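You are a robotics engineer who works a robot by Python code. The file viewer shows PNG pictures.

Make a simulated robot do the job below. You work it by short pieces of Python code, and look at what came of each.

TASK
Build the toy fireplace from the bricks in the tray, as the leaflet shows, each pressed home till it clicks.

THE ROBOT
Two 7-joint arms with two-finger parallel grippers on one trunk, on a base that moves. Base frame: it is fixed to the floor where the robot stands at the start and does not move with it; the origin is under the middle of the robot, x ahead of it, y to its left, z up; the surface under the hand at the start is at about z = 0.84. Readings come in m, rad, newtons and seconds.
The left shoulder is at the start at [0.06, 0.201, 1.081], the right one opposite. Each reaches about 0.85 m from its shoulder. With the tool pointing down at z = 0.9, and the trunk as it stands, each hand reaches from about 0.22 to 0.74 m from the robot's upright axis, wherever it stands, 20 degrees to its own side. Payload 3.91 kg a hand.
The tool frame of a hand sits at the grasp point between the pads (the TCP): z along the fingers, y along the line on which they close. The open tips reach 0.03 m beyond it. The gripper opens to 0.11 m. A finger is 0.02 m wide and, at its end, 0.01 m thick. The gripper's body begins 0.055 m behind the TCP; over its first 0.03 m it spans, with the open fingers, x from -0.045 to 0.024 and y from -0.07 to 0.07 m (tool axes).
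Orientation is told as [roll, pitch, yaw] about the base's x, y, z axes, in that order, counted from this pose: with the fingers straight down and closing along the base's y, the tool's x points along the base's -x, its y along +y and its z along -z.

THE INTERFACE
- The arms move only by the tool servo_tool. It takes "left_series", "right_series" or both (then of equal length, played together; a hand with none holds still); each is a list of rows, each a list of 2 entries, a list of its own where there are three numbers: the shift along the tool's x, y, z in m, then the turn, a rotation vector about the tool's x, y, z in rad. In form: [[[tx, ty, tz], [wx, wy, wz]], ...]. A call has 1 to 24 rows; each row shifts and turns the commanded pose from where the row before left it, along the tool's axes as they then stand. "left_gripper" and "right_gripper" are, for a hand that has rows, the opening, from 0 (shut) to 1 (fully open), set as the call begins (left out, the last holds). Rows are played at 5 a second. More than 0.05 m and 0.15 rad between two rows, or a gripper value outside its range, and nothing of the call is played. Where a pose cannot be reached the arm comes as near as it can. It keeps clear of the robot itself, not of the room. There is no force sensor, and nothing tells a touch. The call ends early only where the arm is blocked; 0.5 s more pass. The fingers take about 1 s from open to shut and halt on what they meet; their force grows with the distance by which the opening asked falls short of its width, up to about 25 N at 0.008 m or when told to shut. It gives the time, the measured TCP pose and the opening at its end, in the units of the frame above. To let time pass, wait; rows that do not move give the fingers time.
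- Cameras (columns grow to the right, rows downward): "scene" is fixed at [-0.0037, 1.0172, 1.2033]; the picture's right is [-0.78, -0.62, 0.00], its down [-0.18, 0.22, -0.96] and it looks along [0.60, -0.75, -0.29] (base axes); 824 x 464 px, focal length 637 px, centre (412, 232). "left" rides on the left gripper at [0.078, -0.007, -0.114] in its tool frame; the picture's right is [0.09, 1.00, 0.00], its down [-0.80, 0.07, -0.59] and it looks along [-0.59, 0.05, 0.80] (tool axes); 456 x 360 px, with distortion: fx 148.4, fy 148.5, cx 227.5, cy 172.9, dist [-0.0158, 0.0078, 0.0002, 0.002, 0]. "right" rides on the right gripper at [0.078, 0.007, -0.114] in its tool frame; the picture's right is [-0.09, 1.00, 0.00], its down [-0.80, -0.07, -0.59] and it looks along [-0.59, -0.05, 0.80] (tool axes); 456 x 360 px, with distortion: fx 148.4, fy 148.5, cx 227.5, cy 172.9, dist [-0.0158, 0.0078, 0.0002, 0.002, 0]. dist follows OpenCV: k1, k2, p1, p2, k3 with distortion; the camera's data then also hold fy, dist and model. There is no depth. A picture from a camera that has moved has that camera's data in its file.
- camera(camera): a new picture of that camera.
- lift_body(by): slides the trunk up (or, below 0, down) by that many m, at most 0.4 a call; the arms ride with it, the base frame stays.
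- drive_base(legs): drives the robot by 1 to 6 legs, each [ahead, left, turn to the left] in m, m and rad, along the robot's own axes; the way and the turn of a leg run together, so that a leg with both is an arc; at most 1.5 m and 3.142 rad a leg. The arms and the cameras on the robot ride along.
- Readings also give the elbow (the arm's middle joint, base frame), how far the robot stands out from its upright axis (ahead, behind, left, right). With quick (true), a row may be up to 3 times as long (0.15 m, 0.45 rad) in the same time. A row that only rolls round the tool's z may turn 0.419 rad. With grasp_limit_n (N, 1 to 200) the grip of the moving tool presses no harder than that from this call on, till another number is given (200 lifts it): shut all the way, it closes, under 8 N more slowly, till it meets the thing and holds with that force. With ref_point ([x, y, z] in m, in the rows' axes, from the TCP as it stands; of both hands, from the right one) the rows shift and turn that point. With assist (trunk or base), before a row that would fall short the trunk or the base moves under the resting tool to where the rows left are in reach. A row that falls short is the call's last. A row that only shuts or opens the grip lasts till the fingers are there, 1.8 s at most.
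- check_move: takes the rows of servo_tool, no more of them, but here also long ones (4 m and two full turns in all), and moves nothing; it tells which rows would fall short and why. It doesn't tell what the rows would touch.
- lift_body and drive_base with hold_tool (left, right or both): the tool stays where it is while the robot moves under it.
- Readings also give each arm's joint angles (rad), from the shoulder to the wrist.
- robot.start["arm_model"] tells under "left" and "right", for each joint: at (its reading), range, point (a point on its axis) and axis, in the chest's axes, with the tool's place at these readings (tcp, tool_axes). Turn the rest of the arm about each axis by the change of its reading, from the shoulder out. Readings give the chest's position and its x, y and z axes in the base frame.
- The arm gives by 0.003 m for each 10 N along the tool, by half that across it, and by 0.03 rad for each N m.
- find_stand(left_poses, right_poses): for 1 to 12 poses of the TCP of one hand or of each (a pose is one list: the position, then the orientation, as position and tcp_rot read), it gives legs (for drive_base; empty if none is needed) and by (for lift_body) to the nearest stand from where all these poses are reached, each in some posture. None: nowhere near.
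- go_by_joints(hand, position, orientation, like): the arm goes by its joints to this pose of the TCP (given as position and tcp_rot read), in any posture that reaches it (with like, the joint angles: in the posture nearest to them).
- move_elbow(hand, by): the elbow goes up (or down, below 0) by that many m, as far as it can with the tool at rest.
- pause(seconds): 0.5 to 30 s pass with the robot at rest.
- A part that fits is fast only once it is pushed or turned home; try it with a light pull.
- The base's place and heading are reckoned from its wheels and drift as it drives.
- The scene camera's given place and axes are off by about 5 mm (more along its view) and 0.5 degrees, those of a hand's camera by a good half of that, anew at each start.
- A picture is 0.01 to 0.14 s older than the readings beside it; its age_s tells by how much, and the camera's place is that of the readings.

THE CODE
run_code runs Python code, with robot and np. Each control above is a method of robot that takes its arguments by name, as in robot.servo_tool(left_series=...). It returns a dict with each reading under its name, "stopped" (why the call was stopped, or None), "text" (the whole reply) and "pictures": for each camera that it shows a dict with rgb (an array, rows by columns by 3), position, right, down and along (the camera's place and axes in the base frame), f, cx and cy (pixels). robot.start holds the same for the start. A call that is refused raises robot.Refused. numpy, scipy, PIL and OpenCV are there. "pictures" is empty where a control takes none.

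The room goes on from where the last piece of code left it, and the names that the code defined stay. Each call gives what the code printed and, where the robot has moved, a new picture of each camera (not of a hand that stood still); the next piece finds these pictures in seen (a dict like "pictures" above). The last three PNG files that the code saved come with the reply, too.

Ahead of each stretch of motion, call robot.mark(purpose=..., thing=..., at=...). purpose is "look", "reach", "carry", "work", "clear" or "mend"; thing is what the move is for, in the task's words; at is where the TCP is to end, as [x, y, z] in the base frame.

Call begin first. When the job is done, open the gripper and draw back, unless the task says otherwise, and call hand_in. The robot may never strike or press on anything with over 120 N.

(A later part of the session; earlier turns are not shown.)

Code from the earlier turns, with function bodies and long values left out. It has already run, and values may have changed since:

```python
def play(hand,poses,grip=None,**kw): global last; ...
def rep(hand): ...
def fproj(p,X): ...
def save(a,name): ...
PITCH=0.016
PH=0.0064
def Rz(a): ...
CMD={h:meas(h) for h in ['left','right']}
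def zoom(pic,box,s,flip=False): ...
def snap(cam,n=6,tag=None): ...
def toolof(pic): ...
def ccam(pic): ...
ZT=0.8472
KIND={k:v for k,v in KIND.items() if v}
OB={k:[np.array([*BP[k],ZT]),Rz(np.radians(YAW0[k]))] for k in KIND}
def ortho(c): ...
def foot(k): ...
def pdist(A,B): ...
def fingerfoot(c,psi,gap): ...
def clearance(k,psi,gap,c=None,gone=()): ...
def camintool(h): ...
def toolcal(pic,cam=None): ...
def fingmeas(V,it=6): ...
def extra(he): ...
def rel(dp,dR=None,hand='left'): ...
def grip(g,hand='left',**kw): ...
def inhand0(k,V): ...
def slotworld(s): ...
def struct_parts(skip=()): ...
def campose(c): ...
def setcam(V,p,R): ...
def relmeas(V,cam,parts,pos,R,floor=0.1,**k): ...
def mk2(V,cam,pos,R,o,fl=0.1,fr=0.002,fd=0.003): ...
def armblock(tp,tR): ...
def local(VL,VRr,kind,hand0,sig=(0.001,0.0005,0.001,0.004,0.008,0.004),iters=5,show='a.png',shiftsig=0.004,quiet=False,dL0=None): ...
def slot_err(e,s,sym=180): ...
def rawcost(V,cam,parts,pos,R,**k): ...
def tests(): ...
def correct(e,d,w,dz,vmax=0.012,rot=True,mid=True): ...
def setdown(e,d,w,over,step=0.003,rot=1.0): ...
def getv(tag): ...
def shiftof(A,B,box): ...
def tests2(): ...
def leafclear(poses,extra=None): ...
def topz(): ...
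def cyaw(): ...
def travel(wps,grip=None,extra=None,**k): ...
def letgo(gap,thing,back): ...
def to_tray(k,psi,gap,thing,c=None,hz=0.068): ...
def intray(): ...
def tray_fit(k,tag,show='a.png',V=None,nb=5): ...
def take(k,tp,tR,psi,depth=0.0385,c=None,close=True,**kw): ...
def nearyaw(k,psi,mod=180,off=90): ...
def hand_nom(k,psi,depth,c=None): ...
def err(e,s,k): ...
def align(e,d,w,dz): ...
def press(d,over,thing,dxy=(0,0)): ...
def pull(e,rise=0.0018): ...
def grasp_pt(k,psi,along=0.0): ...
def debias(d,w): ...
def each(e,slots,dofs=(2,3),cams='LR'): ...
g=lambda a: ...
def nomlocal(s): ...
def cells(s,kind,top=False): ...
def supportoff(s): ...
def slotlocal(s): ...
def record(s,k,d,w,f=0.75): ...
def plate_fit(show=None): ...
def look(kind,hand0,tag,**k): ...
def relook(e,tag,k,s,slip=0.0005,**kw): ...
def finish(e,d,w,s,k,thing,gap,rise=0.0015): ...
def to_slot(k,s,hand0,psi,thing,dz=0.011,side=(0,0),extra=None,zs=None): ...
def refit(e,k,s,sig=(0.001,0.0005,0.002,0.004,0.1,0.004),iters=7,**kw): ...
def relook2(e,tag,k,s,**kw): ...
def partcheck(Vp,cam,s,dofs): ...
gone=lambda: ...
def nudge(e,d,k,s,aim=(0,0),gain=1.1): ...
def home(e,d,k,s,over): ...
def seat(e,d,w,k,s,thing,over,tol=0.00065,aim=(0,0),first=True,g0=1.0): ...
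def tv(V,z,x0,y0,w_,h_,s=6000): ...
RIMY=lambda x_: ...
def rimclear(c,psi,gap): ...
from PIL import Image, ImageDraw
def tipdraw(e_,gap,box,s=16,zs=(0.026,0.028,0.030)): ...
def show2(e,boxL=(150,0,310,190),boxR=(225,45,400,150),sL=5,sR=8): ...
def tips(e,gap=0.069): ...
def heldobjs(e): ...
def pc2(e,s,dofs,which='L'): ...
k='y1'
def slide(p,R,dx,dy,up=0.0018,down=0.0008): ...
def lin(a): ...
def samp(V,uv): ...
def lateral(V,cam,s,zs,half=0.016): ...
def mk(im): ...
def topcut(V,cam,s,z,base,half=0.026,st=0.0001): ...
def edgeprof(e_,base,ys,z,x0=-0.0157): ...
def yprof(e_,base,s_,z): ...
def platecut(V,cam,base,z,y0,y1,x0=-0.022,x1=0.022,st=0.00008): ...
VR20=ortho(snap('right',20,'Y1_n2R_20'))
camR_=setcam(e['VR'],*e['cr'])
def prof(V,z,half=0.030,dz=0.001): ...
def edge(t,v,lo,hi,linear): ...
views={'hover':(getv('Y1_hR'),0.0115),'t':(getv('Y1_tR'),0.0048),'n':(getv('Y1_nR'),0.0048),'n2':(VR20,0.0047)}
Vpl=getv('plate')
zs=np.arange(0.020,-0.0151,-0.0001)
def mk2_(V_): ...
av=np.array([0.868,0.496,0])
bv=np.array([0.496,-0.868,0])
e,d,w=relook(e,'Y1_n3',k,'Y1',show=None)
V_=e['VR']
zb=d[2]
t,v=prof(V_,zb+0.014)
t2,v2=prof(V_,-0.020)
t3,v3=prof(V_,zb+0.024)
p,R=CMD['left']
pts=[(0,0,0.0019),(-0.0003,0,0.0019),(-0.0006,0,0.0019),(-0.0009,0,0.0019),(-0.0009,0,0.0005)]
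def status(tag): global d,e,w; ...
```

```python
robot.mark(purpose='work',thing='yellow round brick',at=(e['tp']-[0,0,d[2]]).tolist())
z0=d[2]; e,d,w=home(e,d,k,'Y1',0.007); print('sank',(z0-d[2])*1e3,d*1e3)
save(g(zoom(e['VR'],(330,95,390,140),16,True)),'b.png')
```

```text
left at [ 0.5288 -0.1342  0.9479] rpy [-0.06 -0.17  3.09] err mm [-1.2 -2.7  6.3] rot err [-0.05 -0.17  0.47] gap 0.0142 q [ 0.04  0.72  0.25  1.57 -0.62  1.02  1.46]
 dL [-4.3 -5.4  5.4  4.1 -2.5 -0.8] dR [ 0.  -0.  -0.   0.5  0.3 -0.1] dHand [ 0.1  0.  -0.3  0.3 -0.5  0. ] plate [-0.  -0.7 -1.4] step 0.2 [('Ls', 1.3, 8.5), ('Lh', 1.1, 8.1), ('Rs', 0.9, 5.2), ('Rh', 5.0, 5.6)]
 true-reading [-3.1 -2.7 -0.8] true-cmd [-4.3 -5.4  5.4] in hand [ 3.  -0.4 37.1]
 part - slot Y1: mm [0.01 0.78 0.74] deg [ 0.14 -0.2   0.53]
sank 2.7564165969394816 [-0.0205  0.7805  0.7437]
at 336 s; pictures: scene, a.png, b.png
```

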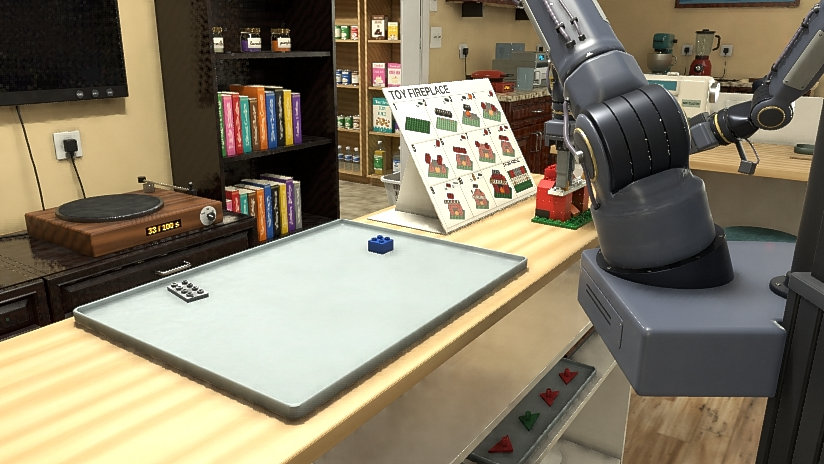

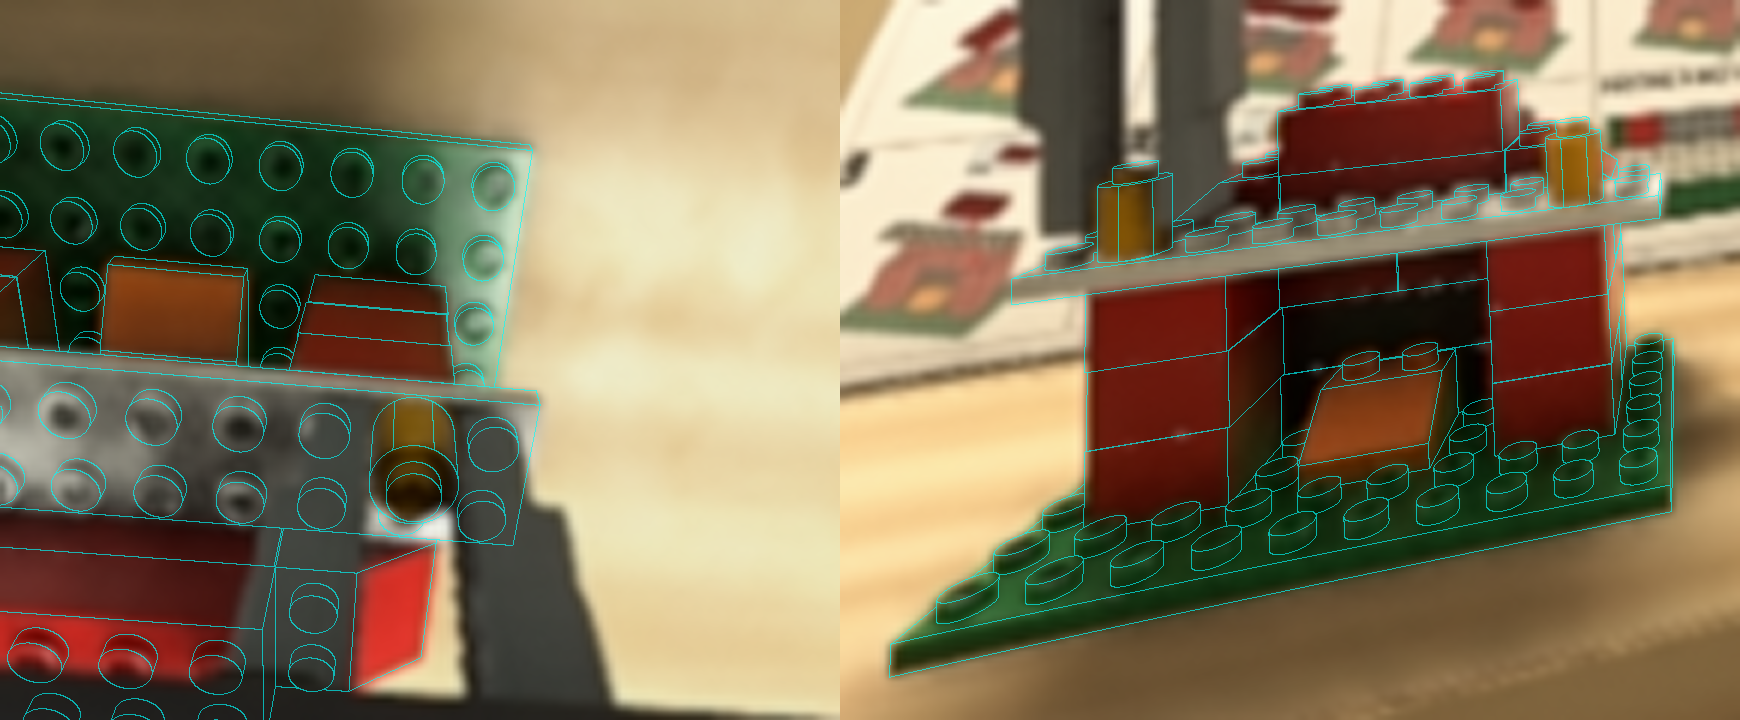

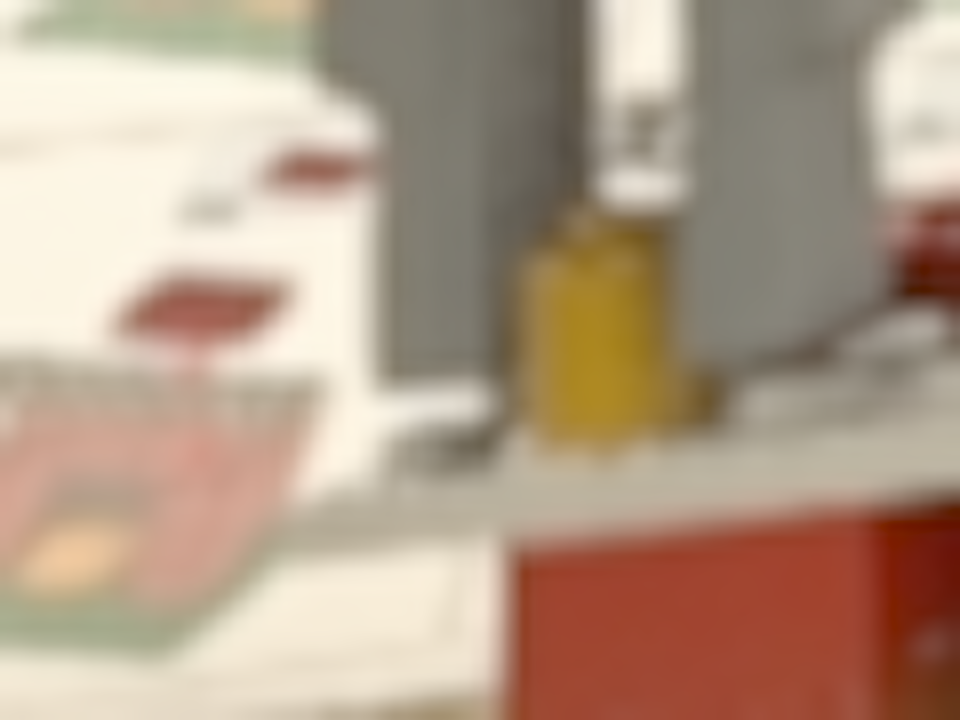

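```python
def vprof(V,cam,s,tc,zs,hw=0.002):
    t,im,_=lateral(V,cam,s,zs,0.03); m=np.abs(t-tc)<hw; return im[:,m].mean(1)
zs=np.arange(-0.016,0.045,0.0001)
for tag,s_,tcs in (('Y1_tR','Y1',-0.0155),('Y1_n3R','Y1',-0.0155),('Y1_n4R','Y1',-0.0155),('Y1_pR','Y1',-0.0155)):
    V_=getv(tag); v=vprof(V_,camR_,s_,tcs,zs)[:,1]; vp=vprof(V_,camR_,s_,-0.003,zs,0.004)[:,1]; vy=vprof(V_,camR_,s_,-0.002,zs,0.002)
    # fingertip edge, white's lower edge
    def e_(v,lo,hi):
        m=(zs>=lo)&(zs<=hi); gr=np.abs(np.gradient(v))[m]; wv=np.clip(gr-0.5*gr.max(),0,None); return round((wv@zs[m])/wv.sum()*1e3,2)
    yy=vy[:,0]-vy[:,2]
    print(tag,'tip',e_(v,0.0068,0.018),'white bottom',e_(vp,-0.013,-0.004),'yellow bottom',e_(yy,-0.005,0.008),'yellow top',e_(yy,0.015,0.032))
for tag in ('Y2_tR','Y2_nR','Y2_pR','Y1_pR'):
    V_=getv(tag); vp=vprof(V_,camR_,'Y2',0.0,zs,0.004)[:,1]; vy=vprof(V_,camR_,'Y2',0.0,zs,0.002); yy=vy[:,0]-vy[:,2]
    print(tag,'white bottom',e_(vp,-0.013,-0.004),'yellow bottom',e_(yy,-0.005,0.008),'yellow top',e_(vy[:,2],0.018,0.034))
```

```text
Y1_tR tip 12.92 white bottom -7.98 yellow bottom 3.71 yellow top 25.74
Y1_n3R tip 12.78 white bottom -7.79 yellow bottom 4.64 yellow top 25.53
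Y1_n4R tip 11.25 white bottom -7.87 yellow bottom 2.82 yellow top 22.71
Y1_pR tip 9.08 white bottom -7.94 yellow bottom 0.11 yellow top 20.56
Y2_tR white bottom -8.68 yellow bottom 3.25 yellow top 27.23
Y2_nR white bottom -8.43 yellow bottom 0.77 yellow top 24.49
Y2_pR white bottom -8.45 yellow bottom -0.19 yellow top 22.94
Y1_pR white bottom -8.58 yellow bottom -0.14 yellow top 22.64
at 336 s; pictures: none, as the robot has not moved
```

```python
rz,pz,mv=pull(e,0.002); print(rz,pz,mv)
A=e['VR']; B=getv('pullR')
print('base left', shiftof(A,B,(360,38,396,62)),'pillar',shiftof(A,B,(335,62,365,100)),'leaflet',shiftof(A,B,(365,125,398,150)),'left cam',shiftof(e['VL'],getv('pull'),(180,135,208,160)))
for V_ in (A,B):
    v=vprof(V_,camR_,'Y1',-0.0155,zs)[:,1]; vp=vprof(V_,camR_,'Y1',-0.003,zs,0.004)[:,1]; vy=vprof(V_,camR_,'Y1',-0.002,zs,0.002); yy=vy[:,0]-vy[:,2]
    print('tip',e_(v,0.0068,0.018),'white bottom',e_(vp,-0.013,-0.003),'yellow bottom',e_(yy,-0.005,0.008))
save(np.hstack([g(zoom(A,(330,35,400,140),10,True)),g(zoom(B,(330,35,400,140),10,True))]),'b.png')
```

```text
left at [ 0.5297 -0.1339  0.9495] rpy [-0.06 -0.11  3.09] err mm [-0.3 -2.4 -1.8] rot err [-0.05 -0.12  0.47] gap 0.0142 q [ 0.04  0.71  0.25  1.57 -0.61  1.02  1.46]
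 PULL: hand rose 1.6 mm; plate rose 0.9 mm (right cam); plate moved against hand [-0.34  0.23 -0.61]
0.0016000000000000458 0.000944283522515188 0.0007329278030479723
base left [1.81 0.74] pillar [1.06 0.43] leaflet [0.38 0.12] left cam [ 0.34 -0.13]
tip 9.08 white bottom -7.94 yellow bottom 0.11
tip 10.0 white bottom -6.29 yellow bottom 1.82
at 336 s; pictures: scene, b.png
```

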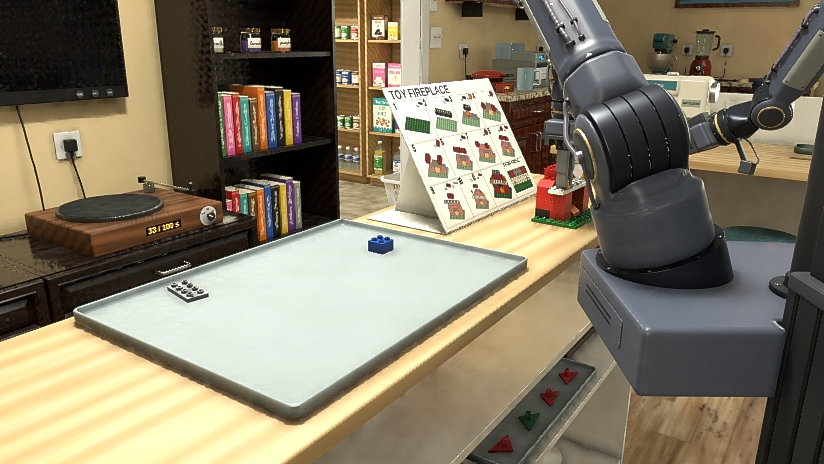

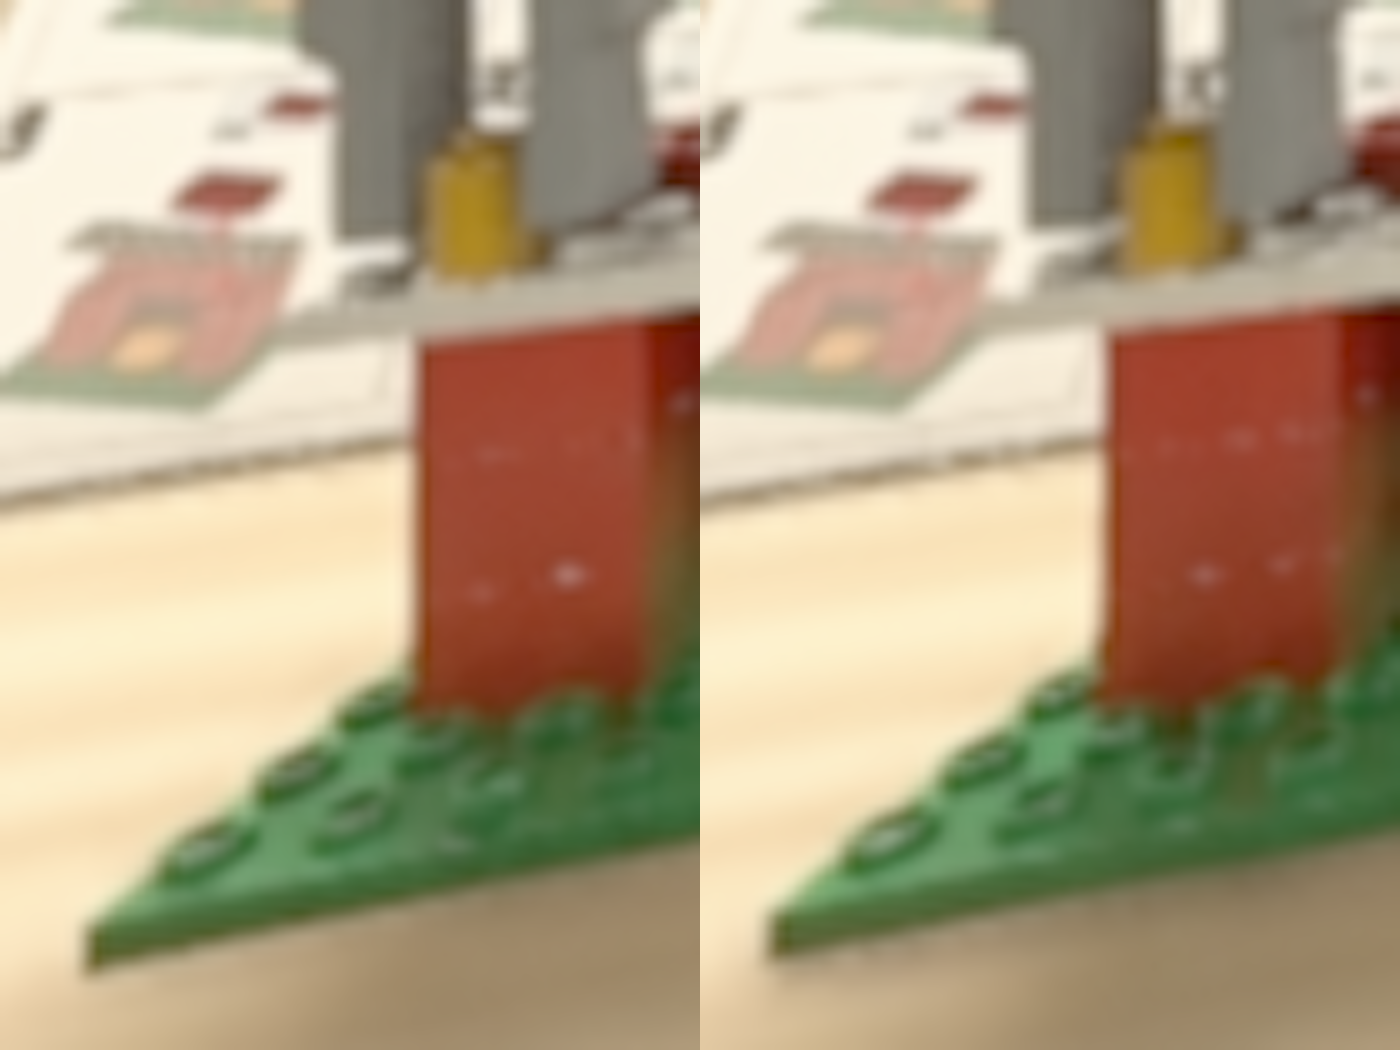

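```python
record('Y1',k,d*[1,0.6,1],w*0); letgo(0.0270,'yellow round brick',0.0018)
k='grey'; psi=nearyaw(k,-6); c=grasp_pt(k,psi); print(psi,c,clearance(k,psi,0.043,gone=gone()))
to_tray(k,psi,0.043,'grey 2x4 plate',c=c+[0.001,0,0],hz=0.056)
V,tp,tR=tray_fit(k,'grey_h'); Vp,cam=plate_fit(); partcheck(Vp,cam,'Y1',(1,2)); partcheck(Vp,cam,'Y2',(1,2)); save(g(zoom(Vp,(235,35,400,165),7,True)),'b.png')
psi=nearyaw(k,psi); c=grasp_pt(k,psi); print(psi,c)
```

```text
as built Y1 [-0.01  0.24  0.  ]
left at [ 0.5285 -0.1332  0.949 ] rpy [-0.   -0.17  3.04] err mm [-1.5 -1.7 -0.5] rot err [ 0.01 -0.17  0.41] gap 0.0266 q [ 0.04  0.71  0.25  1.57 -0.61  1.02  1.46]
-6.510597390542728 [0.7643 0.5625 0.8445] [('blue', 279.5)]
 rows 20 leaflet clearance 0.064
left at [0.7621 0.5639 0.9022] rpy [ 0.06 -0.17 -5.96] err mm [-6.   0.9 -0.5] rot err [ 0.04 -0.18  0.55] gap 0.0431 q [ 1.44  0.75 -0.05  0.88  0.    1.15 -0.68]
 dv [-2.   0.3  0.7 -0.6 -0.9 -0. ] grey moved [-0.3  0.9 63.1] [('grey', 6)] true-cmd [-5.1 -1.4 -2.9]
 part in tool [ 1.2  1.3 55.3] yaw 87.1 tool [ 0.09  0.06 -5.9 ]
 plate [ 0.5335 -0.1922  0.8396] 2.83 moved [0.5 0.8 0. ] 6.6
 check Y1 [-0.    0.11  0.62] [0. 0. 0.] 7.1
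 check Y2 [-0.   -0.99  0.17] [0. 0. 0.] 9.2
-2.8943915231668598 [0.7639 0.5635 0.8445]
at 343 s; pictures: scene, left, a.png, b.png
```

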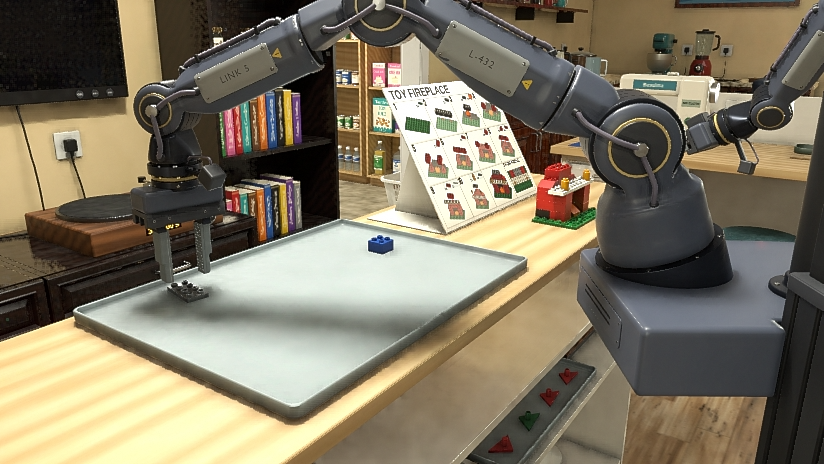

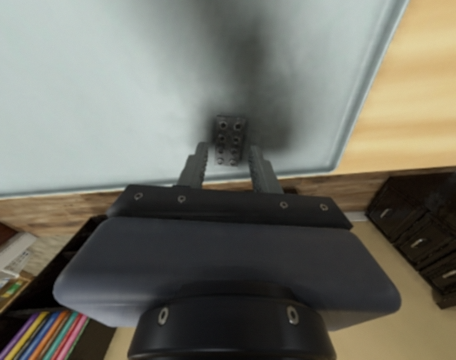

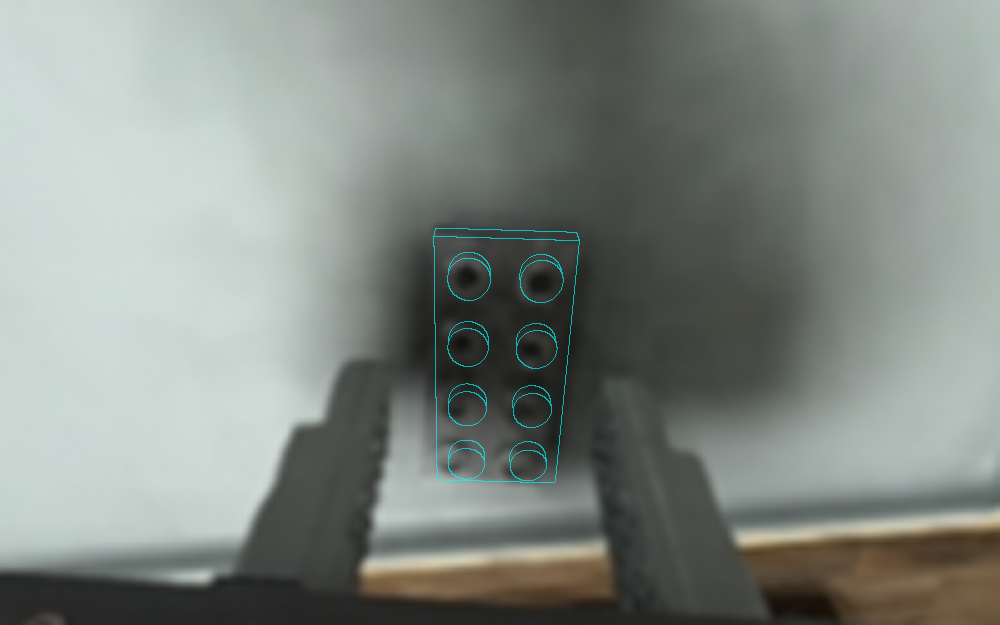

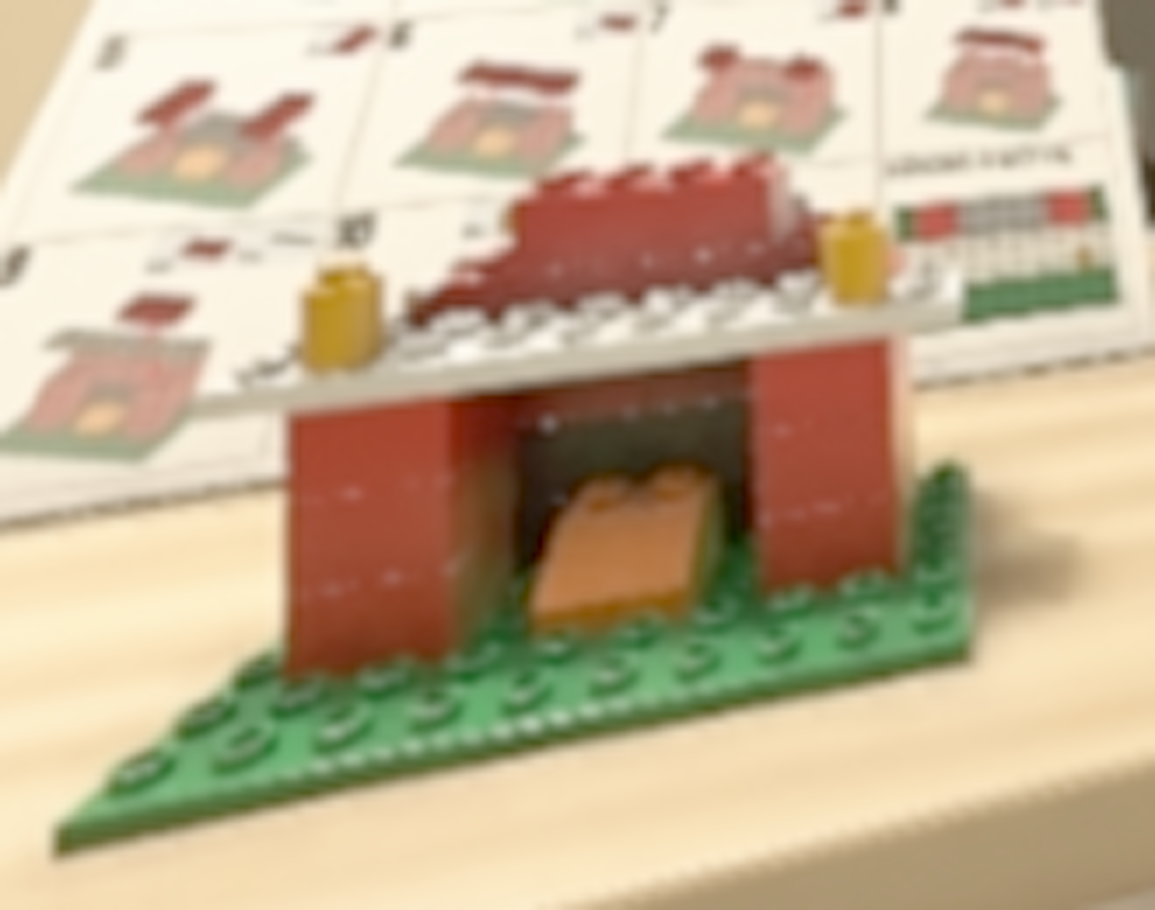

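```python
from scipy.ndimage import gaussian_filter
def toolcut(V,hp,yaw,z,st=0.00008,hx=0.042,hy=0.028,draw=True,gain=300):
    """picture on the plane z above the part's bottom; part at hp, turned by yaw, in tool axes"""
    cam=ccam(V); tp0,tR0=toolof(V)
    xs=np.arange(hx,-hx,-st); ys=np.arange(-hy,hy,st); X,Y=np.meshgrid(xs,ys,indexing='ij')
    Pt=hp+np.stack([X,Y,np.full_like(X,-z)],-1)@Rz(yaw).T; P=tp0+Pt@tR0.T
    im=samp(V,np.array(fproj(cam,P.reshape(-1,3))).reshape(P.shape[:2]+(2,)))
    L=np.log(np.clip(im,5,255)); a=np.clip(128+(L-gaussian_filter(L.mean(-1),60)[...,None])*gain,0,255).astype(np.uint8)
    I=Image.fromarray(a); dr=ImageDraw.Draw(I)
    if z>PH+0.001:
        for i in (-1.5,-0.5,0.5,1.5):
            for j in (-0.5,0.5):
                v=(hx-i*PITCH)/st; u=(hy+j*PITCH)/st; r_=0.00465/st
                dr.ellipse([u-r_,v-r_,u+r_,v+r_],outline=(255,0,255)); dr.line([u-4,v,u+4,v],fill=(255,0,255)); dr.line([u,v-4,u,v+4],fill=(255,0,255))
    else: dr.rectangle([(hy-PITCH+0.0001)/st,(hx-2*PITCH+0.0001)/st,(hy+PITCH-0.0001)/st,(hx+2*PITCH-0.0001)/st],outline=(255,0,255))
    return np.array(I)
V=ortho(snap('left',16,'grey_h16'))
hp=np.array([0.0012,0.0,0.056])
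save(np.hstack([toolcut(V,hp,0,PH+0.0043),toolcut(V,hp,0,PH)]),'a.png'); print(toolof(V)[0])
```

```text
[0.7622 0.5637 0.9001]
at 343 s; pictures: a.png
```

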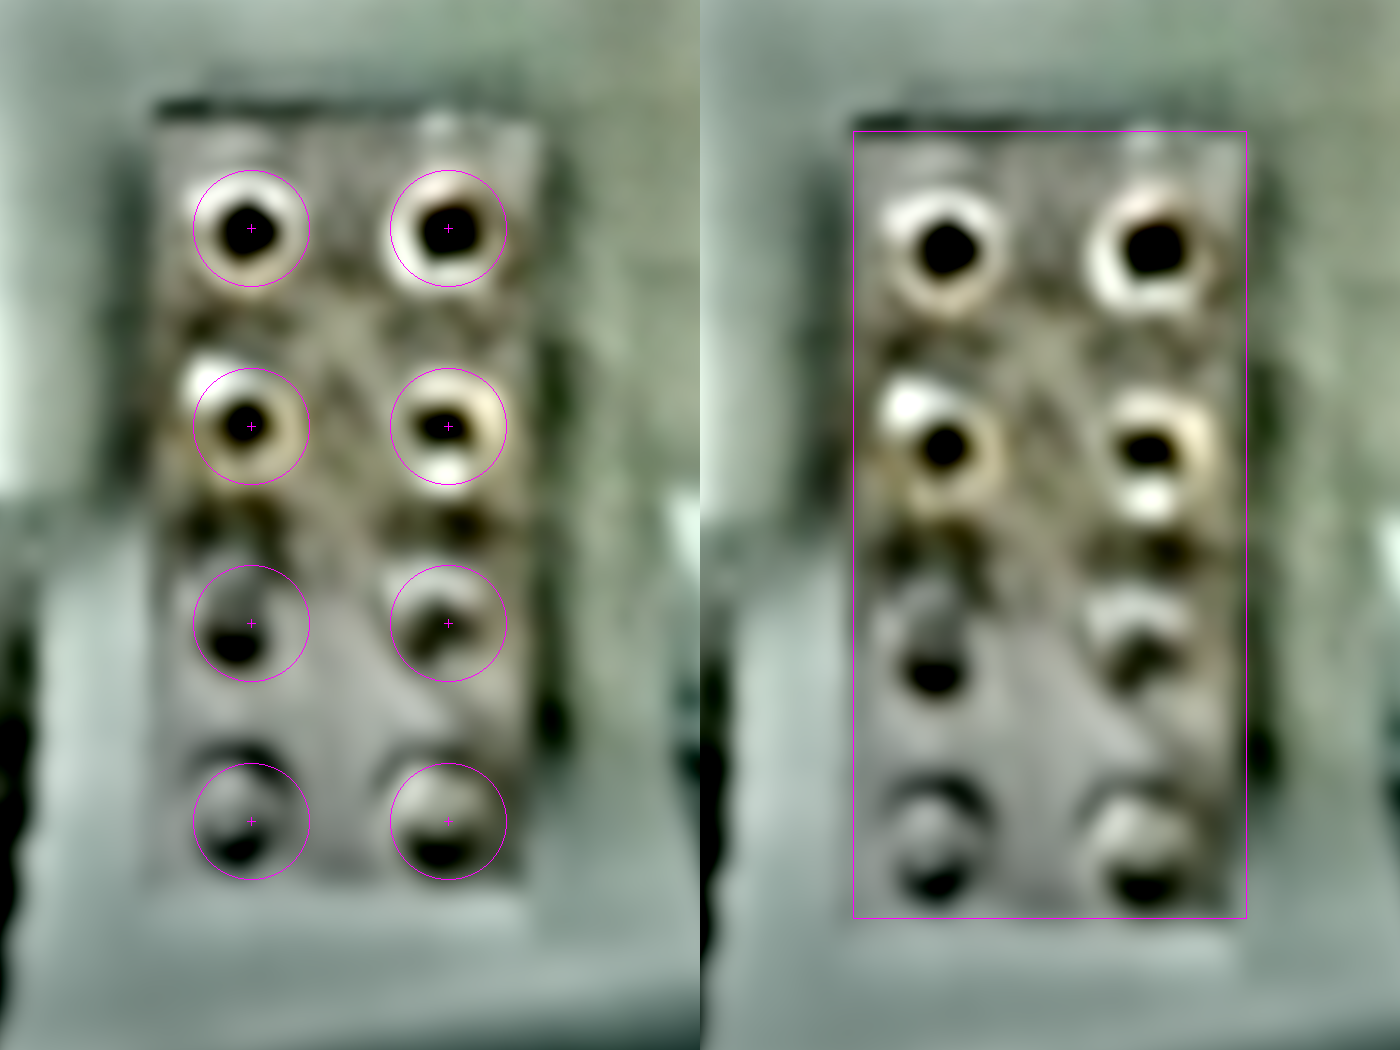

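```python
p,R=CMD['left']; tp0,tR0=toolof(V)
OB['grey']=[tp0+tR0@[0.0012,-0.0006,0.056],Rz(np.radians(83.2))]; OB['grey'][0][2]=ZT
dd=tR0@np.array([-0.0008,-0.0001,0.0244]); Rn=Rz(np.radians(-0.9))@R
robot.mark(purpose='reach',thing='grey 2x4 plate',at=(tp0+dd).tolist())
play('left',[(p+dd*np.array([a,a,b]),Rn) for a,b in ((0.7,0.3),(1,0.7),(1,0.93),(1,1))]); rep('left')
V=ortho(snap('left',16,'grey_g'))
hp=np.array([0.002,-0.0005,0.0316])
save(np.hstack([toolcut(V,hp,0,PH+0.0043),toolcut(V,hp,0,PH)]),'a.png'); print(toolof(V)[0])
S=snap('scene',8); save(zoom(S,(150,250,230,315),12),'b.png')
```

```text
left at [0.7623 0.5619 0.8765] rpy [ 0.06  0.   -6.99] err mm [-6.5 -0.9 -1.8] rot err [ 0.06 -0.01  0.42] gap 0.0431 q [ 1.44  0.79 -0.05  0.89  0.    1.11 -0.7 ]
[0.7627 0.5632 0.8779]
at 344 s; pictures: scene, left, a.png, b.png
```

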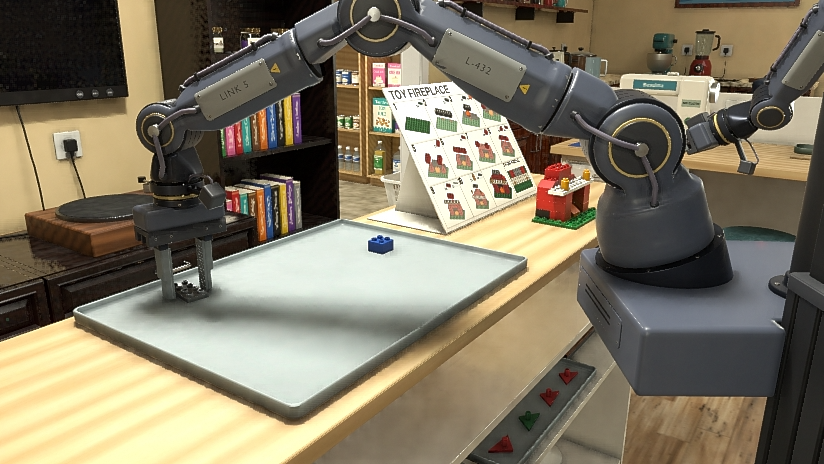

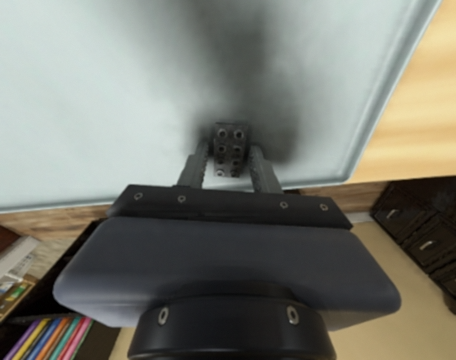

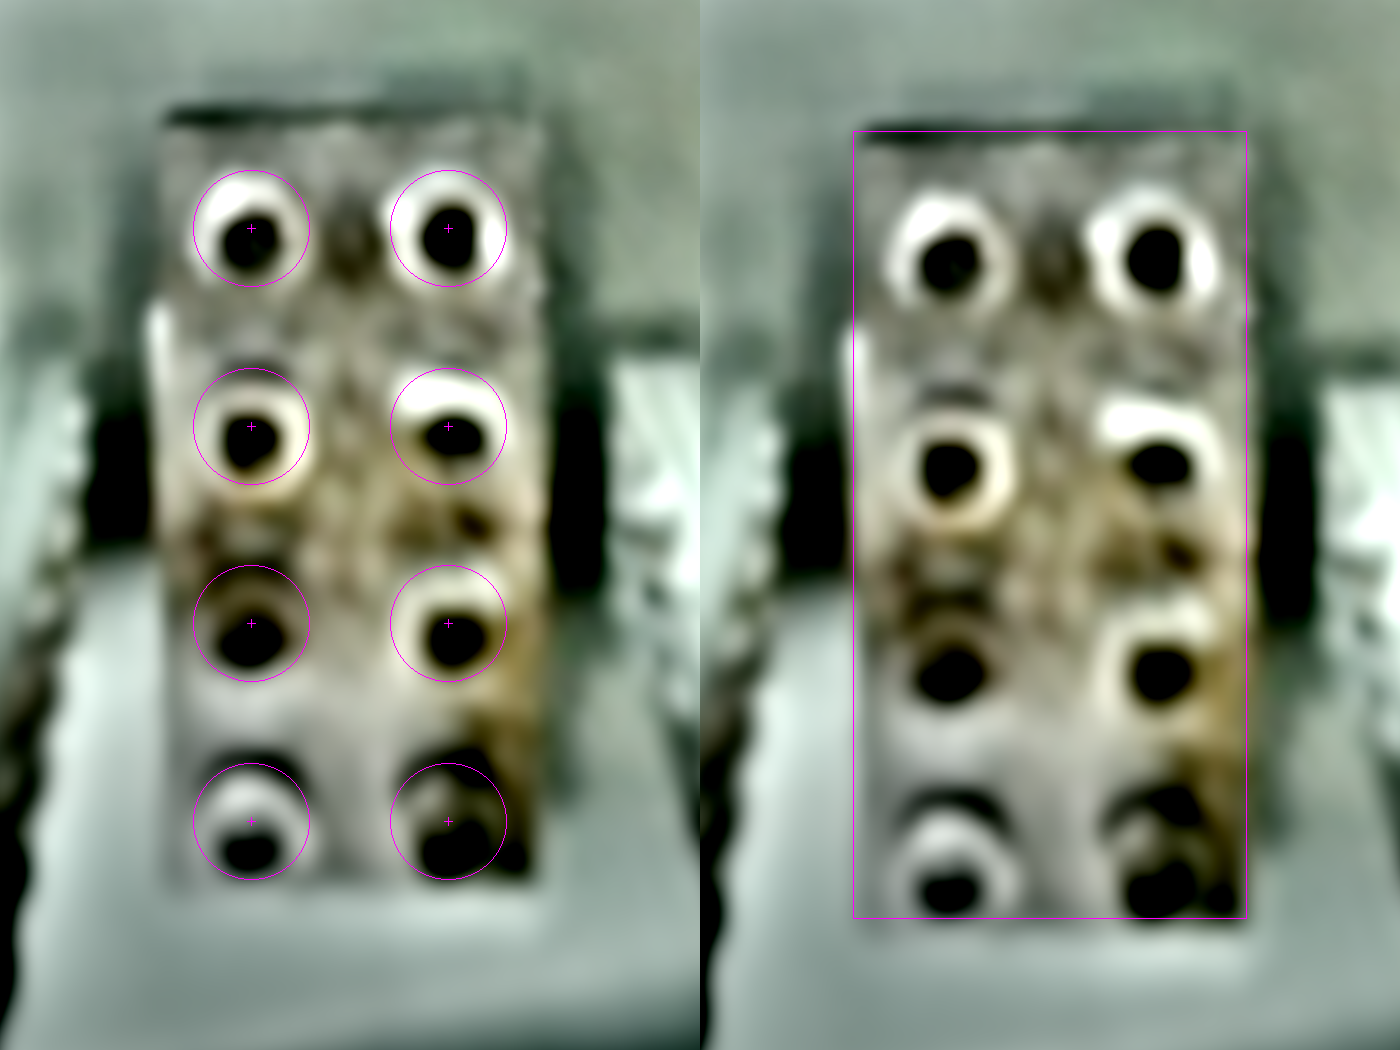

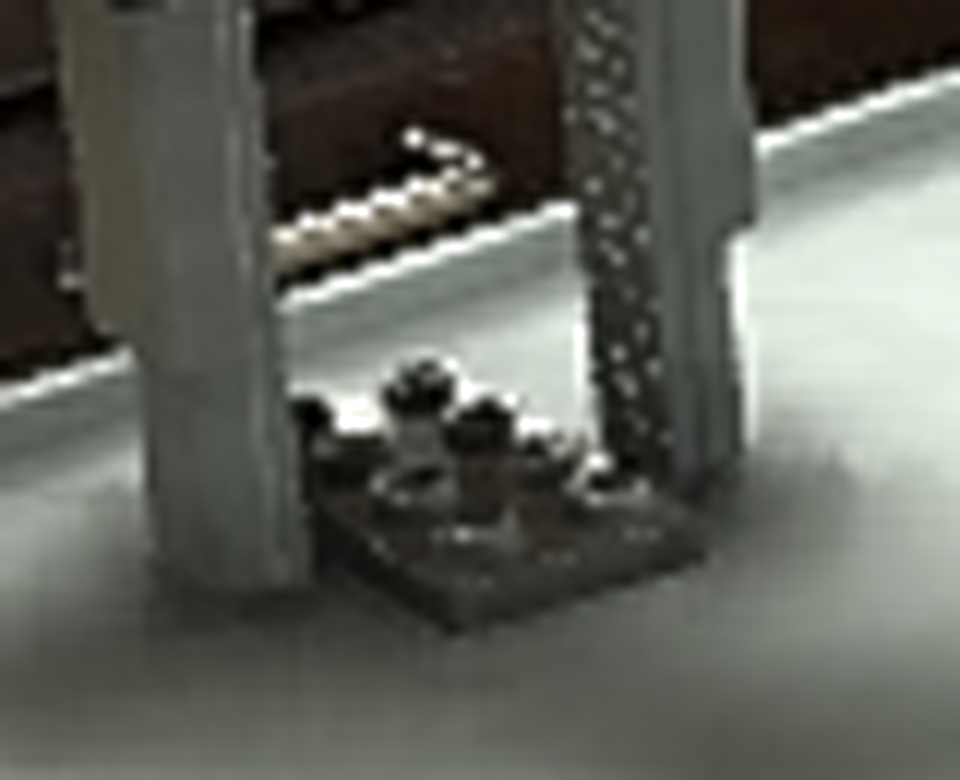

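```python
POFF=np.array([-.0058,-.0076,0.0])
grip(0.0)
V=ortho(snap('left',8,'grey_c'))
save(toolcut(V,np.array([0.0014,-0.0005,0.0312]),0,PH+0.0043),'c.png')
hand0=(np.array([0.0014,-0.0005,0.0312]),hand_nom(k,-6.9,0.0312,c)[1]); print(hand0)
to_slot(k,'G',hand0,-90.3,'grey 2x4 plate',side=(0,0),dz=0.010)
e=look(KIND[k],hand0,'G_h',dL0=POFF); d,w=debias(*err(e,'G',k)); print(d*1e3,np.degrees(w))
save(g(zoom(e['VR'],(270,115,345,165),14,True)),'b.png')
```

```text
left at [0.7621 0.562  0.8764] rpy [-0.06  0.17 -6.88] err mm [-6.7 -0.8 -1.9] rot err [-0.04  0.18  0.54] gap 0.0311 q [ 1.44  0.79 -0.05  0.89  0.    1.11 -0.7 ]
(array([ 0.0014, -0.0005,  0.0312]), array([[ 0.,  1.,  0.],
       [ 1., -0.,  0.],
       [ 0.,  0., -1.]]))
 rows 21 leaflet clearance 0.06
left at [ 0.5721 -0.1872  0.9825] rpy [  0.17  -0.06 -86.92] err mm [ 0.1 -2.9  0.4] rot err [-0.05 -0.17  0.45] gap 0.0311 q [ 0.11  0.86  0.45  1.23 -0.72  1.27 -0.14]
 dL [-5.  -7.8 -1.4 -0.8  0.9  0.7] dR [ 0.  -0.1 -0.   0.4 -0.  -0.5] dHand [-0.5 -0.1  0.1  2.3  5.3 -0.6] plate [-0.8 -0.5 -2.2] step 0.17 [('Ls', 0.3, 8.0), ('Lh', 2.7, 8.8), ('Rs', 0.3, 5.1), ('Rh', 3.4, 13.8)]
 true-reading [-5.  -4.9 -1.7] true-cmd [-5.  -7.8 -1.4] in hand [ 0.9 -0.6 31.3]
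 part - slot G: mm [ 1.58 -0.13  8.56] deg [ 0.44 -0.02  0.32]
[ 1.586  -0.0546  8.5623] [0.4448 0.0022 0.2075]
at 349 s; pictures: scene, left, c.png, a.png, b.png
```

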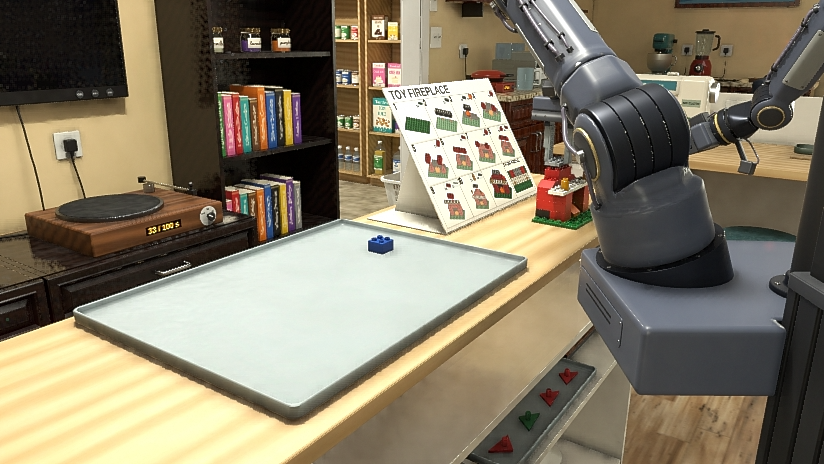

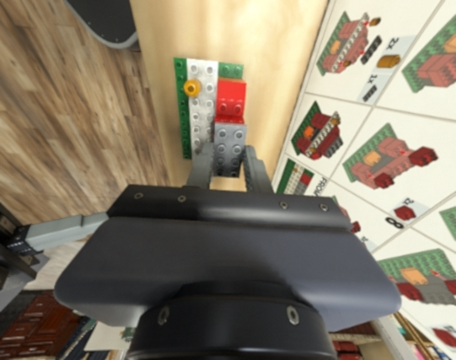

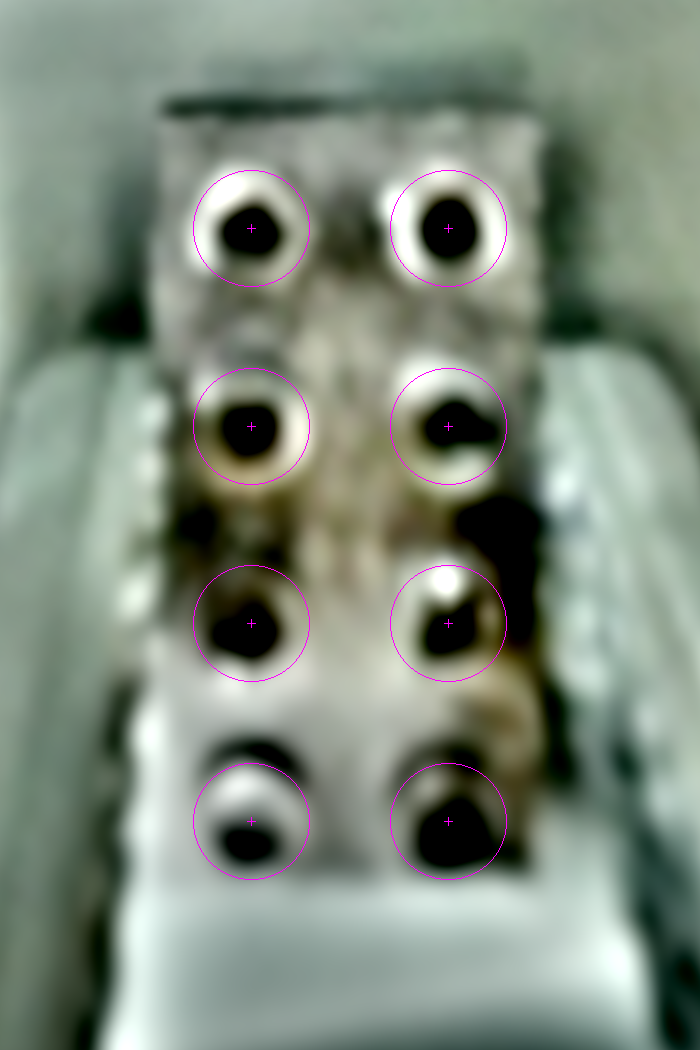

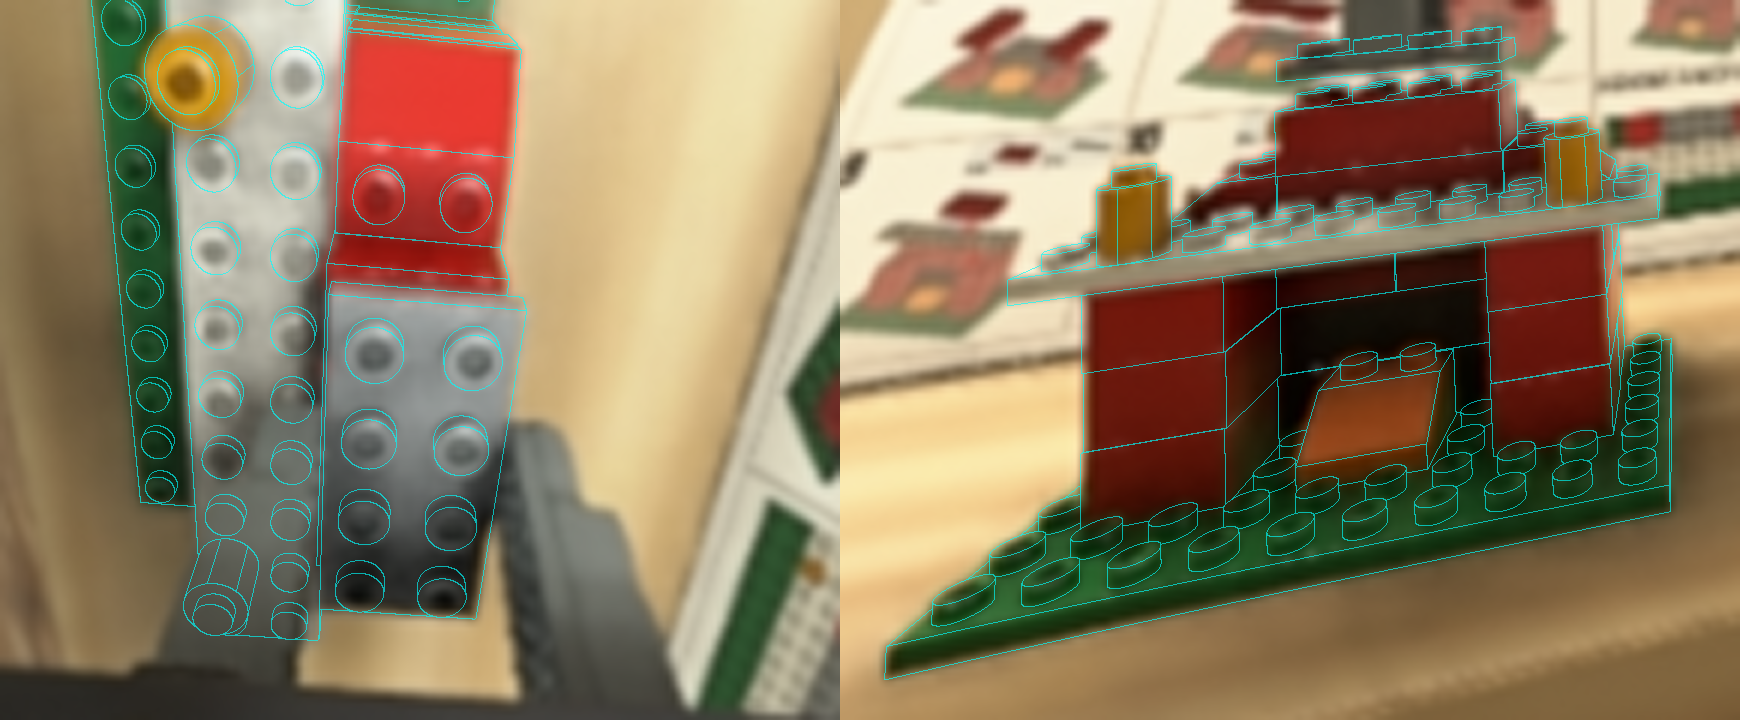

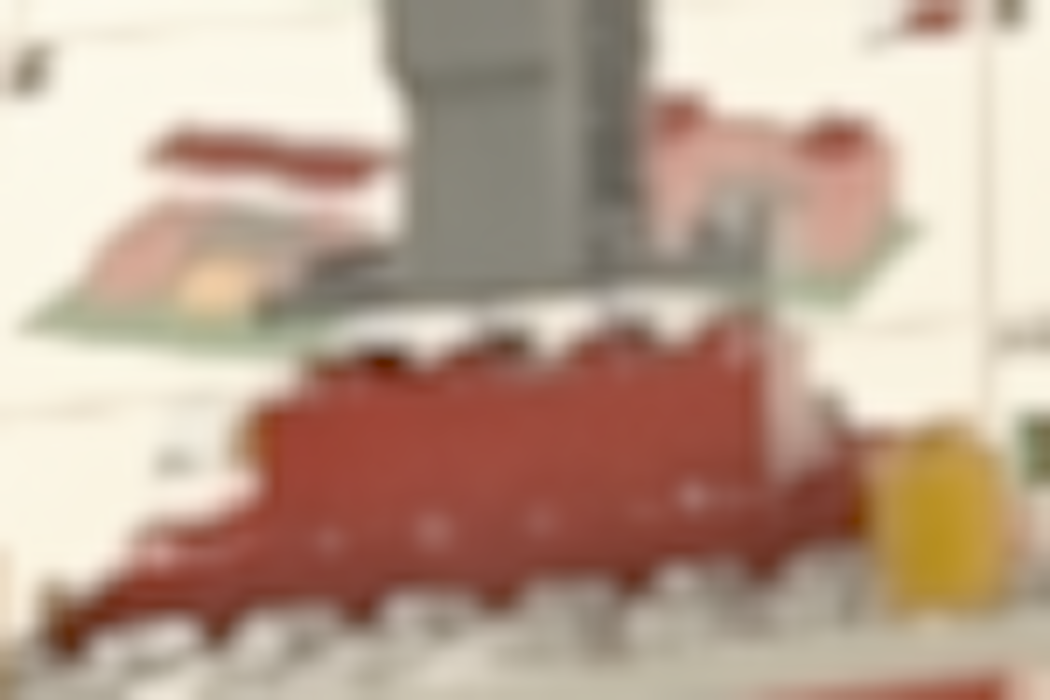

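```python
e,d,w,ok=seat(e,d,w,k,'G','grey 2x4 plate',0.012,aim=(0,-0.00025),g0=0.9); print(ok,d*1e3,np.degrees(w))
save(g(zoom(e['VR'],(270,115,345,165),14,True)),'b.png')
```

```text
left at [ 0.57   -0.1867  0.9802] rpy [  0.06  -0.06 -86.92] err mm [-0.6 -2.3  0.9] rot err [-0.05 -0.06  0.45] gap 0.0311 q [ 0.13  0.87  0.48  1.24 -0.74  1.27 -0.13]
 dL [-5.4 -7.3 -1.9 -1.2  1.5  0.7] dR [-0.  -0.2 -0.   0.5 -0.2  0. ] dHand [ 0.1 -0.  -0.1  2.5  8.3  0.2] plate [-0.2  0.2 -0. ] step 0.24 [('Ls', 0.4, 7.6), ('Lh', 3.0, 8.6), ('Rs', 0.2, 5.2), ('Rh', 5.9, 10.9)]
 true-reading [-4.9 -5.  -2.8] true-cmd [-5.4 -7.3 -1.9] in hand [ 1.  -0.7 31.1]
 part - slot G: mm [-0.15  0.12  5.28] deg [ 0.47 -0.03  0.32]
left at [ 0.5703 -0.1869  0.9783] rpy [  0.17   0.06 -86.92] err mm [-0.4 -2.2  3. ] rot err [ 0.07 -0.17  0.45] gap 0.0311 q [ 0.13  0.87  0.47  1.23 -0.74  1.28 -0.13]
 dL [-4.9 -7.5  1.2 -1.8  1.  -0.7] dR [ 0.  -0.1 -0.   0.8  0.1  0.4] dHand [ 0.1  0.  -0.2  1.2 11.5  0.8] plate [-0.   0.  -1.3] step 0.09 [('Ls', 0.3, 8.0), ('Lh', 1.2, 8.7), ('Rs', 0.4, 4.9), ('Rh', 0.7, 8.3)]
 true-reading [-4.5 -5.3 -1.8] true-cmd [-4.9 -7.5  1.2] in hand [ 1.2 -0.7 31. ]
 part - slot G: mm [ 0.57 -0.22  4.58] deg [ 0.72 -0.08  0.37]
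left at [ 0.5707 -0.1868  0.9738] rpy [  0.34  -0.29 -86.86] err mm [-0.  -2.1 11.9] rot err [-0.27 -0.36  0.51] gap 0.0311 q [ 0.13  0.88  0.47  1.23 -0.74  1.26 -0.13]
 dL [-3.9 -8.3  9.2  0.   2.6  0. ] dR [ 0.  -0.1 -0.1  0.1  0.2 -0.1] dHand [ -1.    0.2  -0.6   1.6 -10.9   0.6] plate [ 1.   0.  -0.2] step 0.18 [('Ls', 0.6, 7.8), ('Lh', 6.3, 10.5), ('Rs', 0.6, 5.4), ('Rh', 1.2, 11.0)]
 true-reading [-3.9 -6.2 -2.7] true-cmd [-3.9 -8.3  9.2] in hand [ 0.2 -0.5 30.4]
 part - slot G: mm [ 0.74 -2.05 -0.26] deg [-0.79 -0.31  0.43]
 sank 4.8 mm
True [ 0.8374 -2.0165 -0.2636] [-0.7749 -0.3409  0.3116]
at 352 s; pictures: scene, left, a.png, b.png
```

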